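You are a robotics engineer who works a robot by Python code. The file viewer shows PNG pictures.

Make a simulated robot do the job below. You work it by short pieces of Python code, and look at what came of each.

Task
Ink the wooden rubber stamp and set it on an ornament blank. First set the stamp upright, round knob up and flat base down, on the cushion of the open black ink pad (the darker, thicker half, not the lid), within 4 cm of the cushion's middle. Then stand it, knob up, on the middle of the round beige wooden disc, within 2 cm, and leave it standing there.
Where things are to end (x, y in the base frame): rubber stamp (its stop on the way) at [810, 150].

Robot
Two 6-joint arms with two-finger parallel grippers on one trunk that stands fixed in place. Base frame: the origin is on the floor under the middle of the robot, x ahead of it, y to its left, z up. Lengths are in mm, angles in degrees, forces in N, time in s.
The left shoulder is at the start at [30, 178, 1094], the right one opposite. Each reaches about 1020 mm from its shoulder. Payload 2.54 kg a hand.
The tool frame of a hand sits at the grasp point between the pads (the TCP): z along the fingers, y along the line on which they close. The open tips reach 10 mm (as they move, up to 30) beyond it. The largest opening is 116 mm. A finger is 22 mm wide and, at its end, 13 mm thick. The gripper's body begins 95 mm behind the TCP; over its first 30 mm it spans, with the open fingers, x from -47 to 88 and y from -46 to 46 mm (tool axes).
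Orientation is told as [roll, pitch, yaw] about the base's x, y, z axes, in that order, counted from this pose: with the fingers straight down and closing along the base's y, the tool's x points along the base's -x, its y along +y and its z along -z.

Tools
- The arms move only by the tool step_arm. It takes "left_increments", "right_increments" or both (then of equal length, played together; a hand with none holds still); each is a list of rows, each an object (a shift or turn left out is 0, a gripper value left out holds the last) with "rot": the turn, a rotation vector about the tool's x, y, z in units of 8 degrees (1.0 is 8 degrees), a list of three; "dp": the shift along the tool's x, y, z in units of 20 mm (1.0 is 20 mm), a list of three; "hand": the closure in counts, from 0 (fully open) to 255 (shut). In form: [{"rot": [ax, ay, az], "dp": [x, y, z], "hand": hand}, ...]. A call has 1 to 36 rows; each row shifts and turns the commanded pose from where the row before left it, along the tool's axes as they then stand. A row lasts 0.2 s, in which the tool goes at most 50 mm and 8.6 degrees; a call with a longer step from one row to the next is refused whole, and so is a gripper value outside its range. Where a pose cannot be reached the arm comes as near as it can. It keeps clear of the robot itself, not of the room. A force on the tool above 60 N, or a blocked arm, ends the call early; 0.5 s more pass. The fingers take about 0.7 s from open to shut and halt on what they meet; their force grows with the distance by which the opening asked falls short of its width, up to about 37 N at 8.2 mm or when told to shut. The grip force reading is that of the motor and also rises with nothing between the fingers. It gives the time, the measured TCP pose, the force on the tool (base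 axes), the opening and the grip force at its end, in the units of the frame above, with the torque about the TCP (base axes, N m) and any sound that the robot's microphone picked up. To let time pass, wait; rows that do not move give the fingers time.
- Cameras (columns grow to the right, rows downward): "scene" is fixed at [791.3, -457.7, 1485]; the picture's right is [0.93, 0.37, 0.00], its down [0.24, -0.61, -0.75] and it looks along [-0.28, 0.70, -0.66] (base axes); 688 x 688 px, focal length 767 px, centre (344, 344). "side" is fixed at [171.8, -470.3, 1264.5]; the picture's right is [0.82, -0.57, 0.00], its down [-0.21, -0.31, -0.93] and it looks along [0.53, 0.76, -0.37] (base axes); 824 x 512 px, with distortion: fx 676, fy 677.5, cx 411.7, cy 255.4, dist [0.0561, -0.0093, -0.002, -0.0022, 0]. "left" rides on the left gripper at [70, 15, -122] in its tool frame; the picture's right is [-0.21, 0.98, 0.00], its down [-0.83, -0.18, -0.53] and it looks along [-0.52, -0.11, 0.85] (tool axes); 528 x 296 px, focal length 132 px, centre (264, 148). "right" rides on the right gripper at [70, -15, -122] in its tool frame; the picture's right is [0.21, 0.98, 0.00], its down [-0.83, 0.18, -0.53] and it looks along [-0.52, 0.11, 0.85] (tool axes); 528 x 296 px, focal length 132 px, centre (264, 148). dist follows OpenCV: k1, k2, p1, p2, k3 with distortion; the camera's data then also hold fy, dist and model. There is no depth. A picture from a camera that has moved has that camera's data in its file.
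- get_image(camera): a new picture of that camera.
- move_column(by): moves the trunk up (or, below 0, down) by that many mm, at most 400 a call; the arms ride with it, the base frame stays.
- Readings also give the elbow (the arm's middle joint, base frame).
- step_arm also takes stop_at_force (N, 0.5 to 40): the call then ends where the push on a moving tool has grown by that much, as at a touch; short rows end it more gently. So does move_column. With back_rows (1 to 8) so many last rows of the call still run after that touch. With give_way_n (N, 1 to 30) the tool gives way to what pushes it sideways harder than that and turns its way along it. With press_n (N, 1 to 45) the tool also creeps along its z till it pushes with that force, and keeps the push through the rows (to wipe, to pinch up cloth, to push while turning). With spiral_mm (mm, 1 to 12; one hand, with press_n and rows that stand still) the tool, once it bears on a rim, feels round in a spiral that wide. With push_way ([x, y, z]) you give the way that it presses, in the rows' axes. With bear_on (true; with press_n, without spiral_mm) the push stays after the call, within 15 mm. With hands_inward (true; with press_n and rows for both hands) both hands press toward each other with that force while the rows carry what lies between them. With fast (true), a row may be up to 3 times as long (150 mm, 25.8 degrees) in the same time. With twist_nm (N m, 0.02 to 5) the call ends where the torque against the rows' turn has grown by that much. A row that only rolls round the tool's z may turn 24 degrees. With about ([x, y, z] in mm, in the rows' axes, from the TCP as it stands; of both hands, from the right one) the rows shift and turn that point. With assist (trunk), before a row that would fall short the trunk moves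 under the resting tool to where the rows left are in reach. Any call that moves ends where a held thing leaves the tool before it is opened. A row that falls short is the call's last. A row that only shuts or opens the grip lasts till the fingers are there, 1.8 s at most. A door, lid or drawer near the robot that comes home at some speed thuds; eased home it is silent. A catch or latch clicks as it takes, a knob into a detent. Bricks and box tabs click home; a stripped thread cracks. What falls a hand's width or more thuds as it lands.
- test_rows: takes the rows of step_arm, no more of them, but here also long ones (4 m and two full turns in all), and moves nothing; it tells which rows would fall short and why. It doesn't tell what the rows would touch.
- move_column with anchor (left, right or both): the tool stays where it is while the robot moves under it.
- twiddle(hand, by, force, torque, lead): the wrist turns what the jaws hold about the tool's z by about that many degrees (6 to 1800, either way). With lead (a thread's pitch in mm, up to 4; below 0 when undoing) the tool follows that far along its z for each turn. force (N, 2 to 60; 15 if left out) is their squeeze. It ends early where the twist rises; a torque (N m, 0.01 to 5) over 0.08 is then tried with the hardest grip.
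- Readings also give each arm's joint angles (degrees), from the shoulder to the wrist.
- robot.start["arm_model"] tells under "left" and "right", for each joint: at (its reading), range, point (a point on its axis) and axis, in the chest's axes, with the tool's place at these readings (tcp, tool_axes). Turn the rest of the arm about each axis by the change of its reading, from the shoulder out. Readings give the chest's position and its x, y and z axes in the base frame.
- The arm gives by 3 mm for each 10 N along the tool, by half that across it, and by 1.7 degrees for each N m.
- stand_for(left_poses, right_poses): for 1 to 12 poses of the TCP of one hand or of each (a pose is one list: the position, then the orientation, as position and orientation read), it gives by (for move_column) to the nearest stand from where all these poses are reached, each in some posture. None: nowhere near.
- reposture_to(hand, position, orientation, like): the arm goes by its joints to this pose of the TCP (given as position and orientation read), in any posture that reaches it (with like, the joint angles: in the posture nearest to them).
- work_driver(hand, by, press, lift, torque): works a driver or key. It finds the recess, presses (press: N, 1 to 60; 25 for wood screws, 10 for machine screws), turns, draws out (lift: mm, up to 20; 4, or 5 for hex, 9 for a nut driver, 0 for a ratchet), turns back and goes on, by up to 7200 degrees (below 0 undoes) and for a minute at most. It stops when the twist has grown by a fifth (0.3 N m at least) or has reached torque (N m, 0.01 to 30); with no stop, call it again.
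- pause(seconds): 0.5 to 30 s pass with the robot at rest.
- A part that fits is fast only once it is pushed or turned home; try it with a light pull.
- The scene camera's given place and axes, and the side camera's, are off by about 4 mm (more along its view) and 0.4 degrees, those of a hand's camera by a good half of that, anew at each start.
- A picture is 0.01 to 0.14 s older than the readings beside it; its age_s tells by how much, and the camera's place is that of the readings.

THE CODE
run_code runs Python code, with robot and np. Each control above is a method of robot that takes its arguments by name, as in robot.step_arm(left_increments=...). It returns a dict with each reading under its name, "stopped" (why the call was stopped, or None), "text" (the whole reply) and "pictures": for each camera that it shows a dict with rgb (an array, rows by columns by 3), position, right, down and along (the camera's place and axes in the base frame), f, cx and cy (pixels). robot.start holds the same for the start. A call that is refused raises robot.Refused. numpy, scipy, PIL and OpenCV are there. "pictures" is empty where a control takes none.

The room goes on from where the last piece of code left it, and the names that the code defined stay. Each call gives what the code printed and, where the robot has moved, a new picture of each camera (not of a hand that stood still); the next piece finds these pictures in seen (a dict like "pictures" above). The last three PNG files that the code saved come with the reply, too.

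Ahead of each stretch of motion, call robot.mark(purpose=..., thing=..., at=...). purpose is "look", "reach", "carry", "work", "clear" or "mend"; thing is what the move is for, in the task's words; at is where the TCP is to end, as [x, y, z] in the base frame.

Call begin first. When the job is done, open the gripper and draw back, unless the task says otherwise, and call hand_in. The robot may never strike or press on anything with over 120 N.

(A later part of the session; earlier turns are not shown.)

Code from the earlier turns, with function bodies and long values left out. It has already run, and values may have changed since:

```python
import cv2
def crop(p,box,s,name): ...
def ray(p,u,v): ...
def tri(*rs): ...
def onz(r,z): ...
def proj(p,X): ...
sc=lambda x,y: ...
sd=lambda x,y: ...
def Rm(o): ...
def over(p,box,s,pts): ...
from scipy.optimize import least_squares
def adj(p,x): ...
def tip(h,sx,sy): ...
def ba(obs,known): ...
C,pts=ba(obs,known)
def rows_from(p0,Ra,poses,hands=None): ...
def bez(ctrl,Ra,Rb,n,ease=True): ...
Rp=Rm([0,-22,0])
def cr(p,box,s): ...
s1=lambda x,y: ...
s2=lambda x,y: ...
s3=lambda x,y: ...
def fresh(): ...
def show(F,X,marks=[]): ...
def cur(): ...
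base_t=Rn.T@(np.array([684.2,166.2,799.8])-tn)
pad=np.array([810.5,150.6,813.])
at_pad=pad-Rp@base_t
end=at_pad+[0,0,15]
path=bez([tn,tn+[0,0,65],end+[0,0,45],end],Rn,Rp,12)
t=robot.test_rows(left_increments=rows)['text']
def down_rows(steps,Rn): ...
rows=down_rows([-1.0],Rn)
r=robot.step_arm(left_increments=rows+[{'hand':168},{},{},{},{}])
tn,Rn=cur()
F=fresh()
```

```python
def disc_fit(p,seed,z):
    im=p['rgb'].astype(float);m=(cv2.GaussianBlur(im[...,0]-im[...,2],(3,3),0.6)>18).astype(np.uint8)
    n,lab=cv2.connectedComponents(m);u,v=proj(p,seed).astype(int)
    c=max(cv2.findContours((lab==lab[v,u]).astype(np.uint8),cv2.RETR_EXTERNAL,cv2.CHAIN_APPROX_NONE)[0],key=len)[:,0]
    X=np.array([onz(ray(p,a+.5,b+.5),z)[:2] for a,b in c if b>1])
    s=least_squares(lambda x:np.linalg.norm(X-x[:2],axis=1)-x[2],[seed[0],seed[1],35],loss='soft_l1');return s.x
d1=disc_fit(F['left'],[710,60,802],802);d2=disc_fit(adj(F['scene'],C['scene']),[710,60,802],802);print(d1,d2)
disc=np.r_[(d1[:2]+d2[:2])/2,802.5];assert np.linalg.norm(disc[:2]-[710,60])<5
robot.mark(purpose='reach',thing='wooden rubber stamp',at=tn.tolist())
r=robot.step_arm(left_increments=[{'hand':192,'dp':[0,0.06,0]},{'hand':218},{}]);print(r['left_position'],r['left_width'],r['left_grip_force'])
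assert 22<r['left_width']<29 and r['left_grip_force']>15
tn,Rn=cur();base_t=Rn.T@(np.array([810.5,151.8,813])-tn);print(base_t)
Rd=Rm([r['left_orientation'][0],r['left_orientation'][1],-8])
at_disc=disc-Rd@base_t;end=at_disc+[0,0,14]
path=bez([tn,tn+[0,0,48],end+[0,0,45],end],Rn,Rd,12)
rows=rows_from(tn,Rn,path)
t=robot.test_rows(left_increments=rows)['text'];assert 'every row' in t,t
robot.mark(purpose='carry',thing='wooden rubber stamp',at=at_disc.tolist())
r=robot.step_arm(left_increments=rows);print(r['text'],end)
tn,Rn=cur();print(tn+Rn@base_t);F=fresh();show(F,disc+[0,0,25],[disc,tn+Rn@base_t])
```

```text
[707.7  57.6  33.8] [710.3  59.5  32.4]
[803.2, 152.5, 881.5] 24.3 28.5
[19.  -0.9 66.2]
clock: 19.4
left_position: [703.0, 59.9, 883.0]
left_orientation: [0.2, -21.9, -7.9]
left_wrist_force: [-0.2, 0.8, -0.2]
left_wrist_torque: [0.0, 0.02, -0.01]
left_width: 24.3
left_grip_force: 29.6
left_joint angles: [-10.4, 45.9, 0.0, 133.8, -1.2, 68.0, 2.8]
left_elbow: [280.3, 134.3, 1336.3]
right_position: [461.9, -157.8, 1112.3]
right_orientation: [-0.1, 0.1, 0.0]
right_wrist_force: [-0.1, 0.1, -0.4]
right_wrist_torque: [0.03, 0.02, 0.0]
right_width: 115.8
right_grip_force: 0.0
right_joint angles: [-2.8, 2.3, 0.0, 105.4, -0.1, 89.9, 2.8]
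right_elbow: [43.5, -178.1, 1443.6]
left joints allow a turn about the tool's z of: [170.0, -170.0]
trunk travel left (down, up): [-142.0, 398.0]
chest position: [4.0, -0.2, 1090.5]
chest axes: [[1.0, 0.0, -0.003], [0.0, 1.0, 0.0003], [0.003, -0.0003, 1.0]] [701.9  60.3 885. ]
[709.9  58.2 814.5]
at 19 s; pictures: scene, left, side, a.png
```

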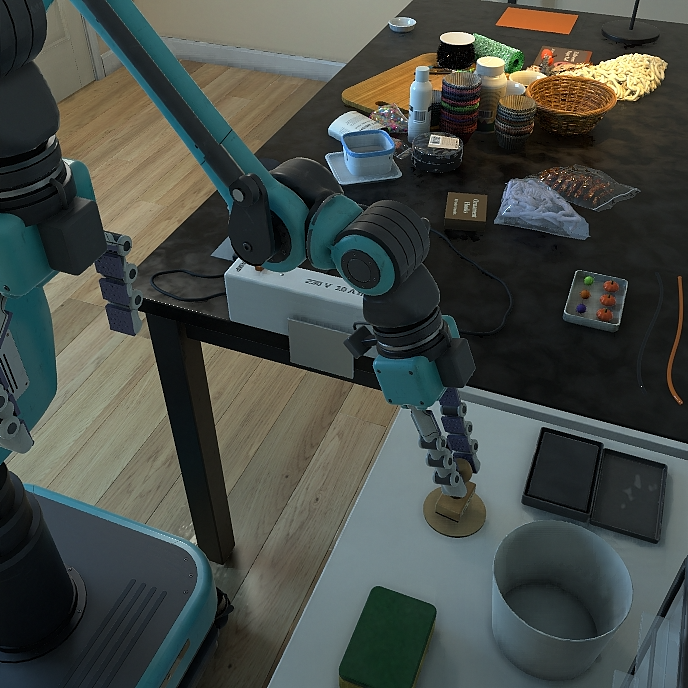

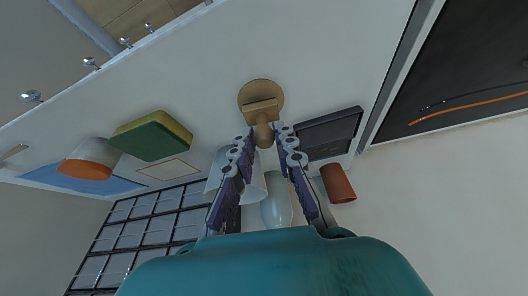

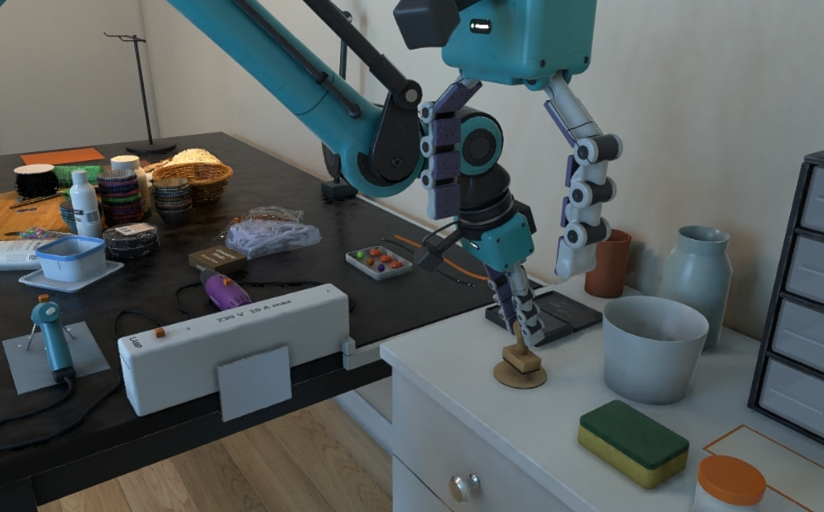

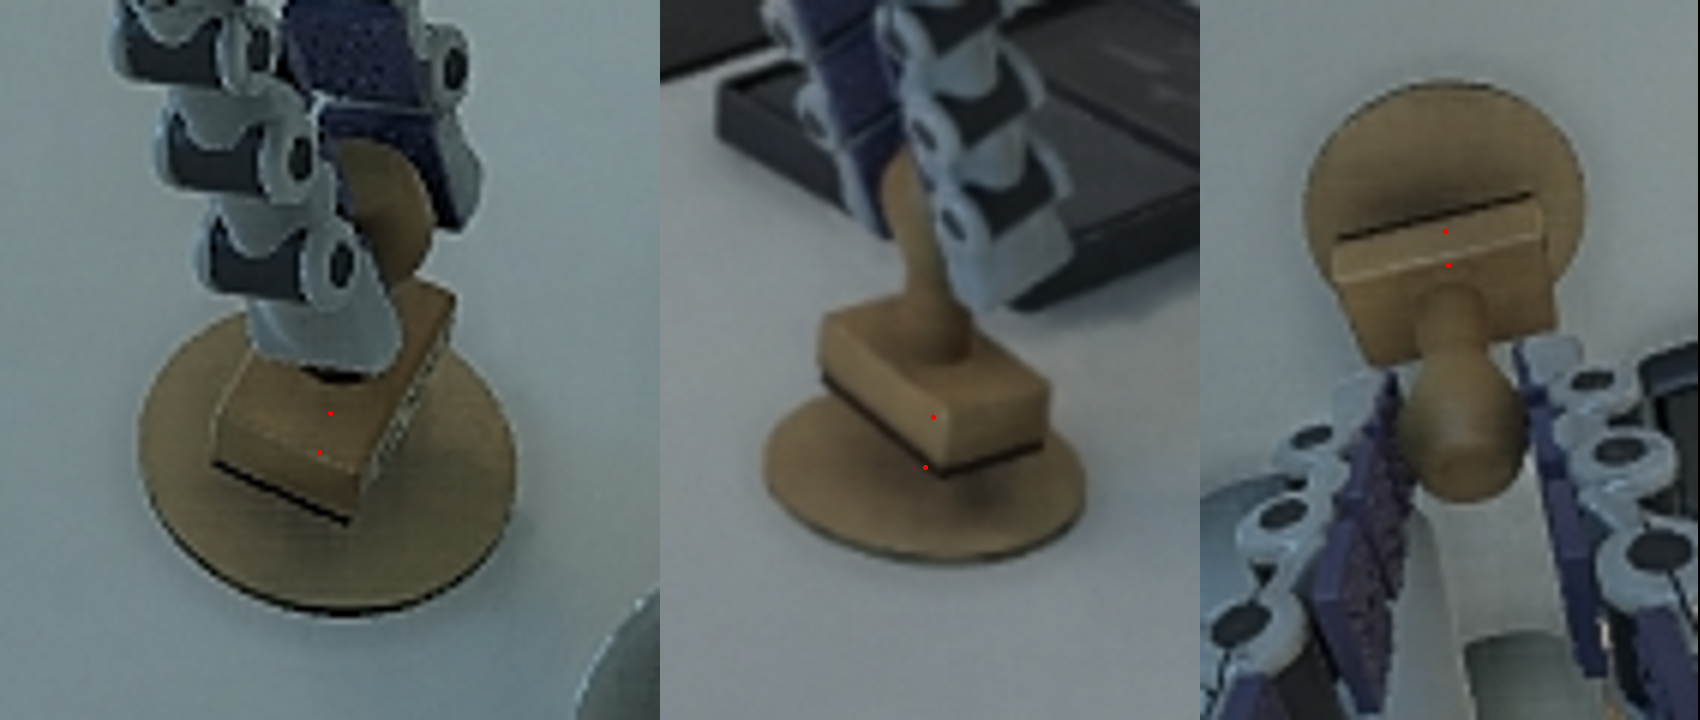

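```python
tn,Rn=cur()
r=robot.step_arm(left_increments=down_rows([4,3,2]+[1.1]*9,Rn),stop_at_force=3);print(r['text'])
tn,Rn=cur();print(tn+Rn@base_t);F=fresh();show(F,disc+[0,0,25],[disc,tn+Rn@base_t])
```

```text
clock: 22.1
left_position: [704.3, 60.3, 870.1]
left_orientation: [0.2, -21.8, -7.9]
left_wrist_force: [-0.3, 0.2, 0.4]
left_wrist_torque: [0.05, -0.02, 0.0]
left_width: 24.3
left_grip_force: 28.8
left_joint angles: [-10.4, 47.4, 0.0, 135.3, -1.2, 68.0, 2.7]
left_elbow: [286.0, 130.5, 1332.1]
right_position: [462.0, -157.8, 1112.3]
right_orientation: [-0.1, 0.1, -0.1]
right_wrist_force: [-0.2, 0.3, -0.4]
right_wrist_torque: [-0.02, -0.01, -0.02]
right_width: 115.8
right_grip_force: 0.0
right_joint angles: [-2.8, 2.3, 0.0, 105.4, -0.1, 89.9, 2.8]
right_elbow: [43.5, -178.1, 1443.6]
left joints allow a turn about the tool's z of: [170.0, -170.0]
trunk travel left (down, up): [-142.0, 398.0]
chest position: [4.0, -0.2, 1090.5]
chest axes: [[1.0, 0.0, -0.003], [0.0, 1.0, 0.0003], [0.003, -0.0003, 1.0]]
stopped in row 11 (left hand): the force on the tool changed by as much as was asked; the commanded pose now lies on the row's line, as far along as the tool got
[711.1  58.7 801.6]
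at 22 s; pictures: scene, left, side, a.png
```

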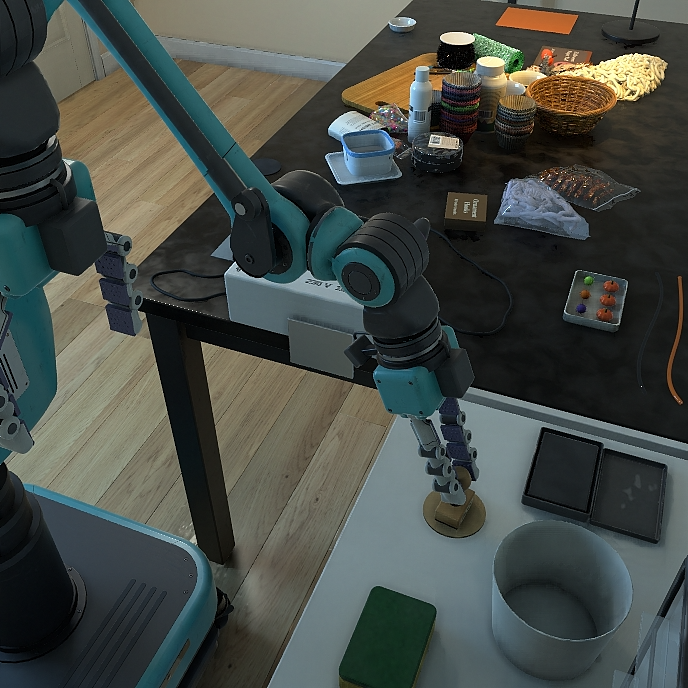

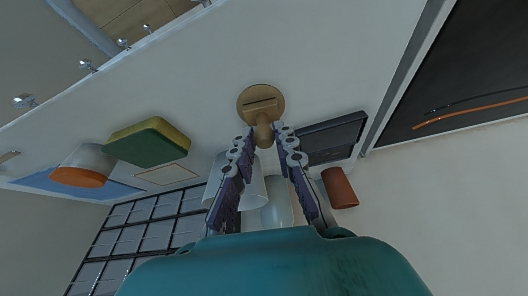

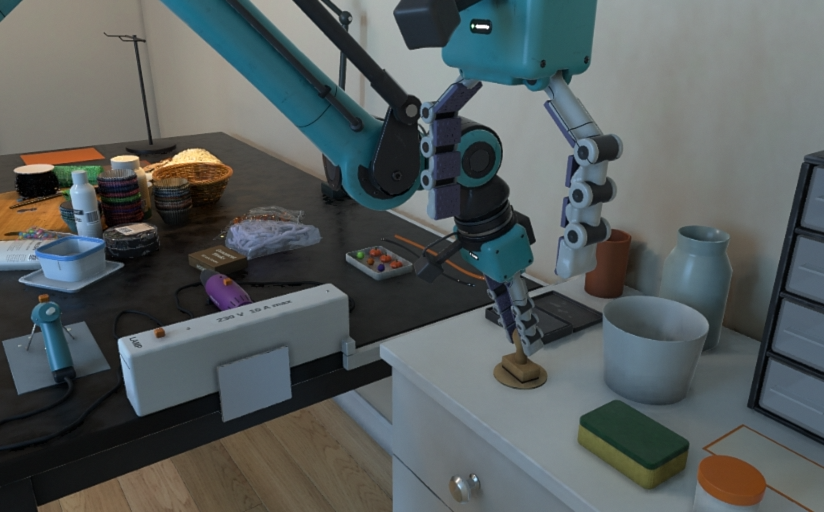

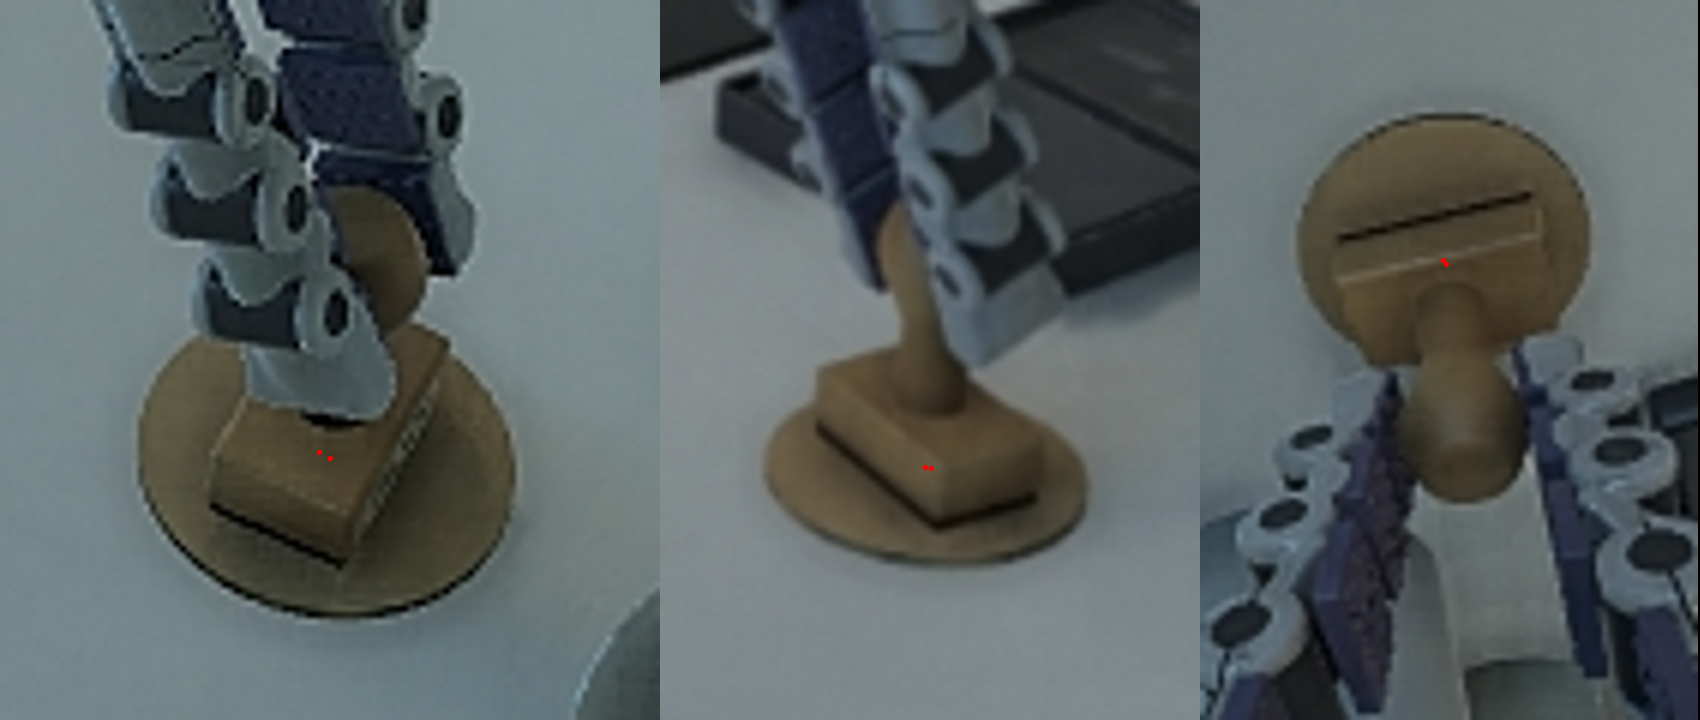

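```python
tn,Rn=cur();z=Rn[:,2]
end=tn-z*160+[-15,25,0]
path=bez([tn,tn-z*100,end],Rn,Rn,8)
rows=[{'hand':192},{'hand':160},{'hand':135}]+rows_from(tn,Rn,path,[125,110,90,60,30,0,0,0])
t=robot.test_rows(left_increments=rows)['text'];assert 'every row' in t,t
robot.mark(purpose='clear',thing='wooden rubber stamp',at=end.tolist())
r=robot.step_arm(left_increments=rows);print(r['text'])
F=fresh();dc=np.array([710.3,59.5,802]);show(F,disc+[0,0,25],[dc,dc+[0,0,52.8]])
```

```text
clock: 25.3
left_position: [628.0, 91.8, 1016.7]
left_orientation: [0.0, -21.8, -7.8]
left_wrist_force: [-0.1, 0.5, 0.1]
left_wrist_torque: [0.02, -0.02, 0.01]
left_width: 116.0
left_grip_force: 0.0
left_joint angles: [-8.3, 22.2, 0.0, 122.2, -0.1, 68.1, 0.4]
left_elbow: [163.0, 161.7, 1422.1]
right_position: [461.9, -157.6, 1112.3]
right_orientation: [-0.1, 0.1, 0.0]
right_wrist_force: [0.4, 0.6, 0.5]
right_wrist_torque: [0.02, 0.01, -0.01]
right_width: 115.8
right_grip_force: 0.0
right_joint angles: [-2.8, 2.4, 0.0, 105.5, -0.1, 90.0, 2.8]
right_elbow: [44.9, -176.2, 1448.1]
left joints allow a turn about the tool's z of: [170.0, -170.0]
trunk travel left (down, up): [-142.0, 398.0]
chest position: [3.5, -0.1, 1090.5]
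chest axes: [[1.0, 0.0, -0.0025], [0.0, 1.0, 0.0001], [0.0025, -0.0001, 1.0]]
at 25 s; pictures: scene, left, side, a.png
```

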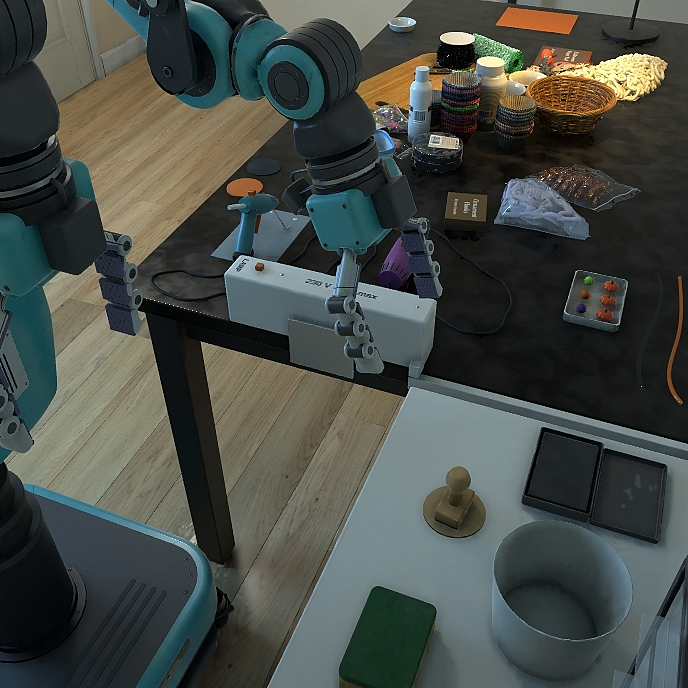

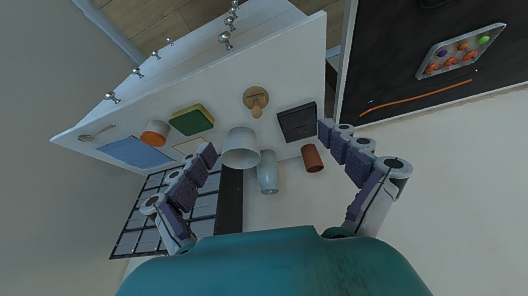

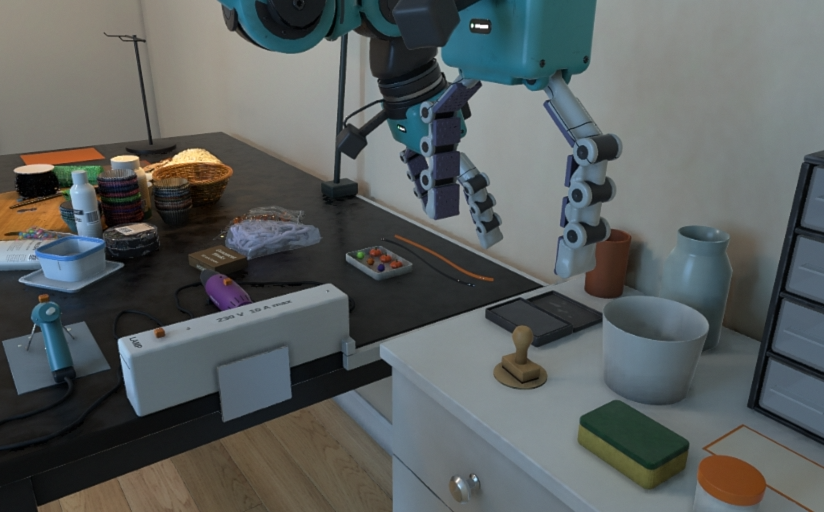

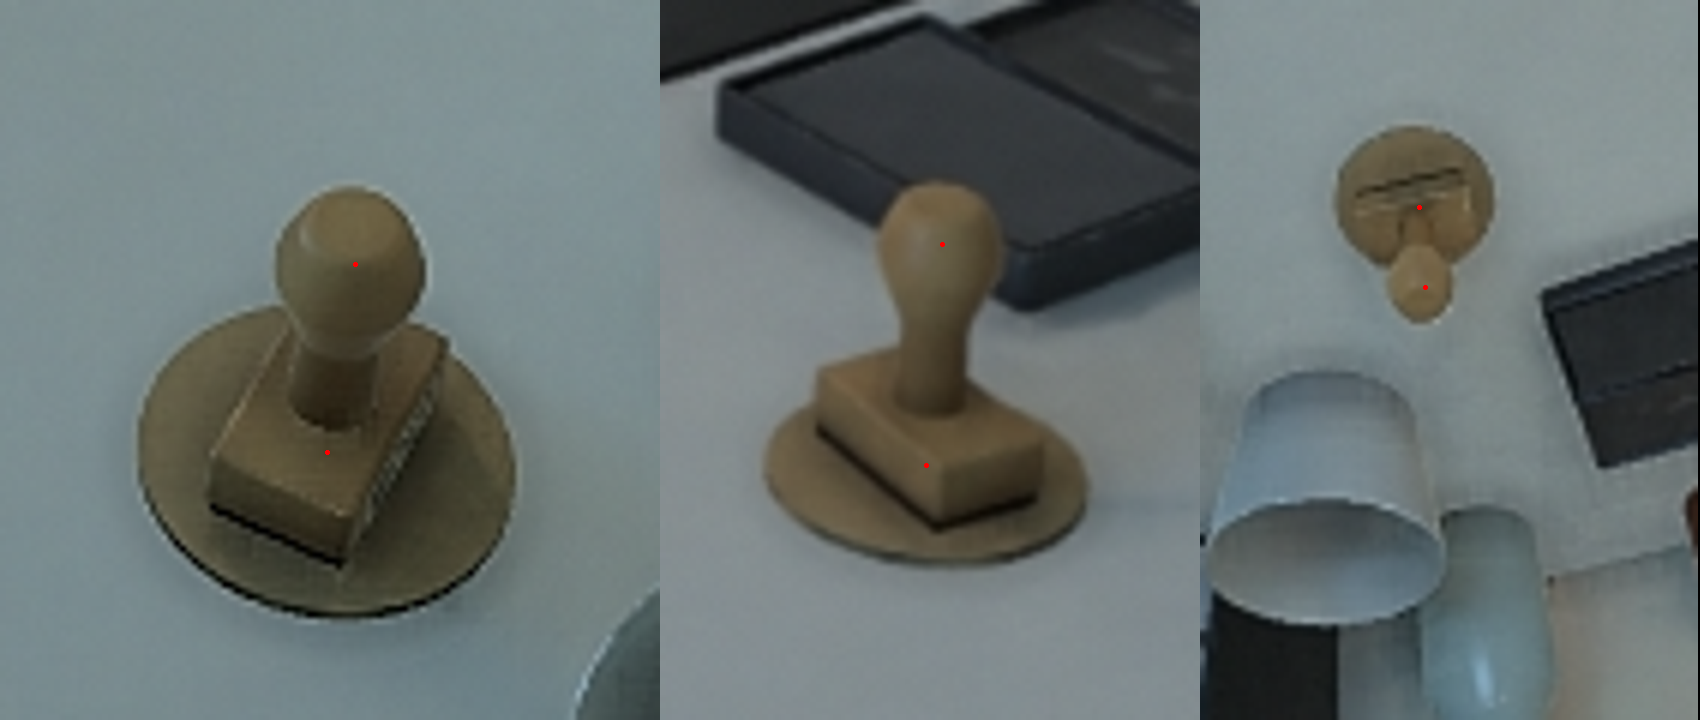

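Request:
hand_in()

```text
Handed in.
```

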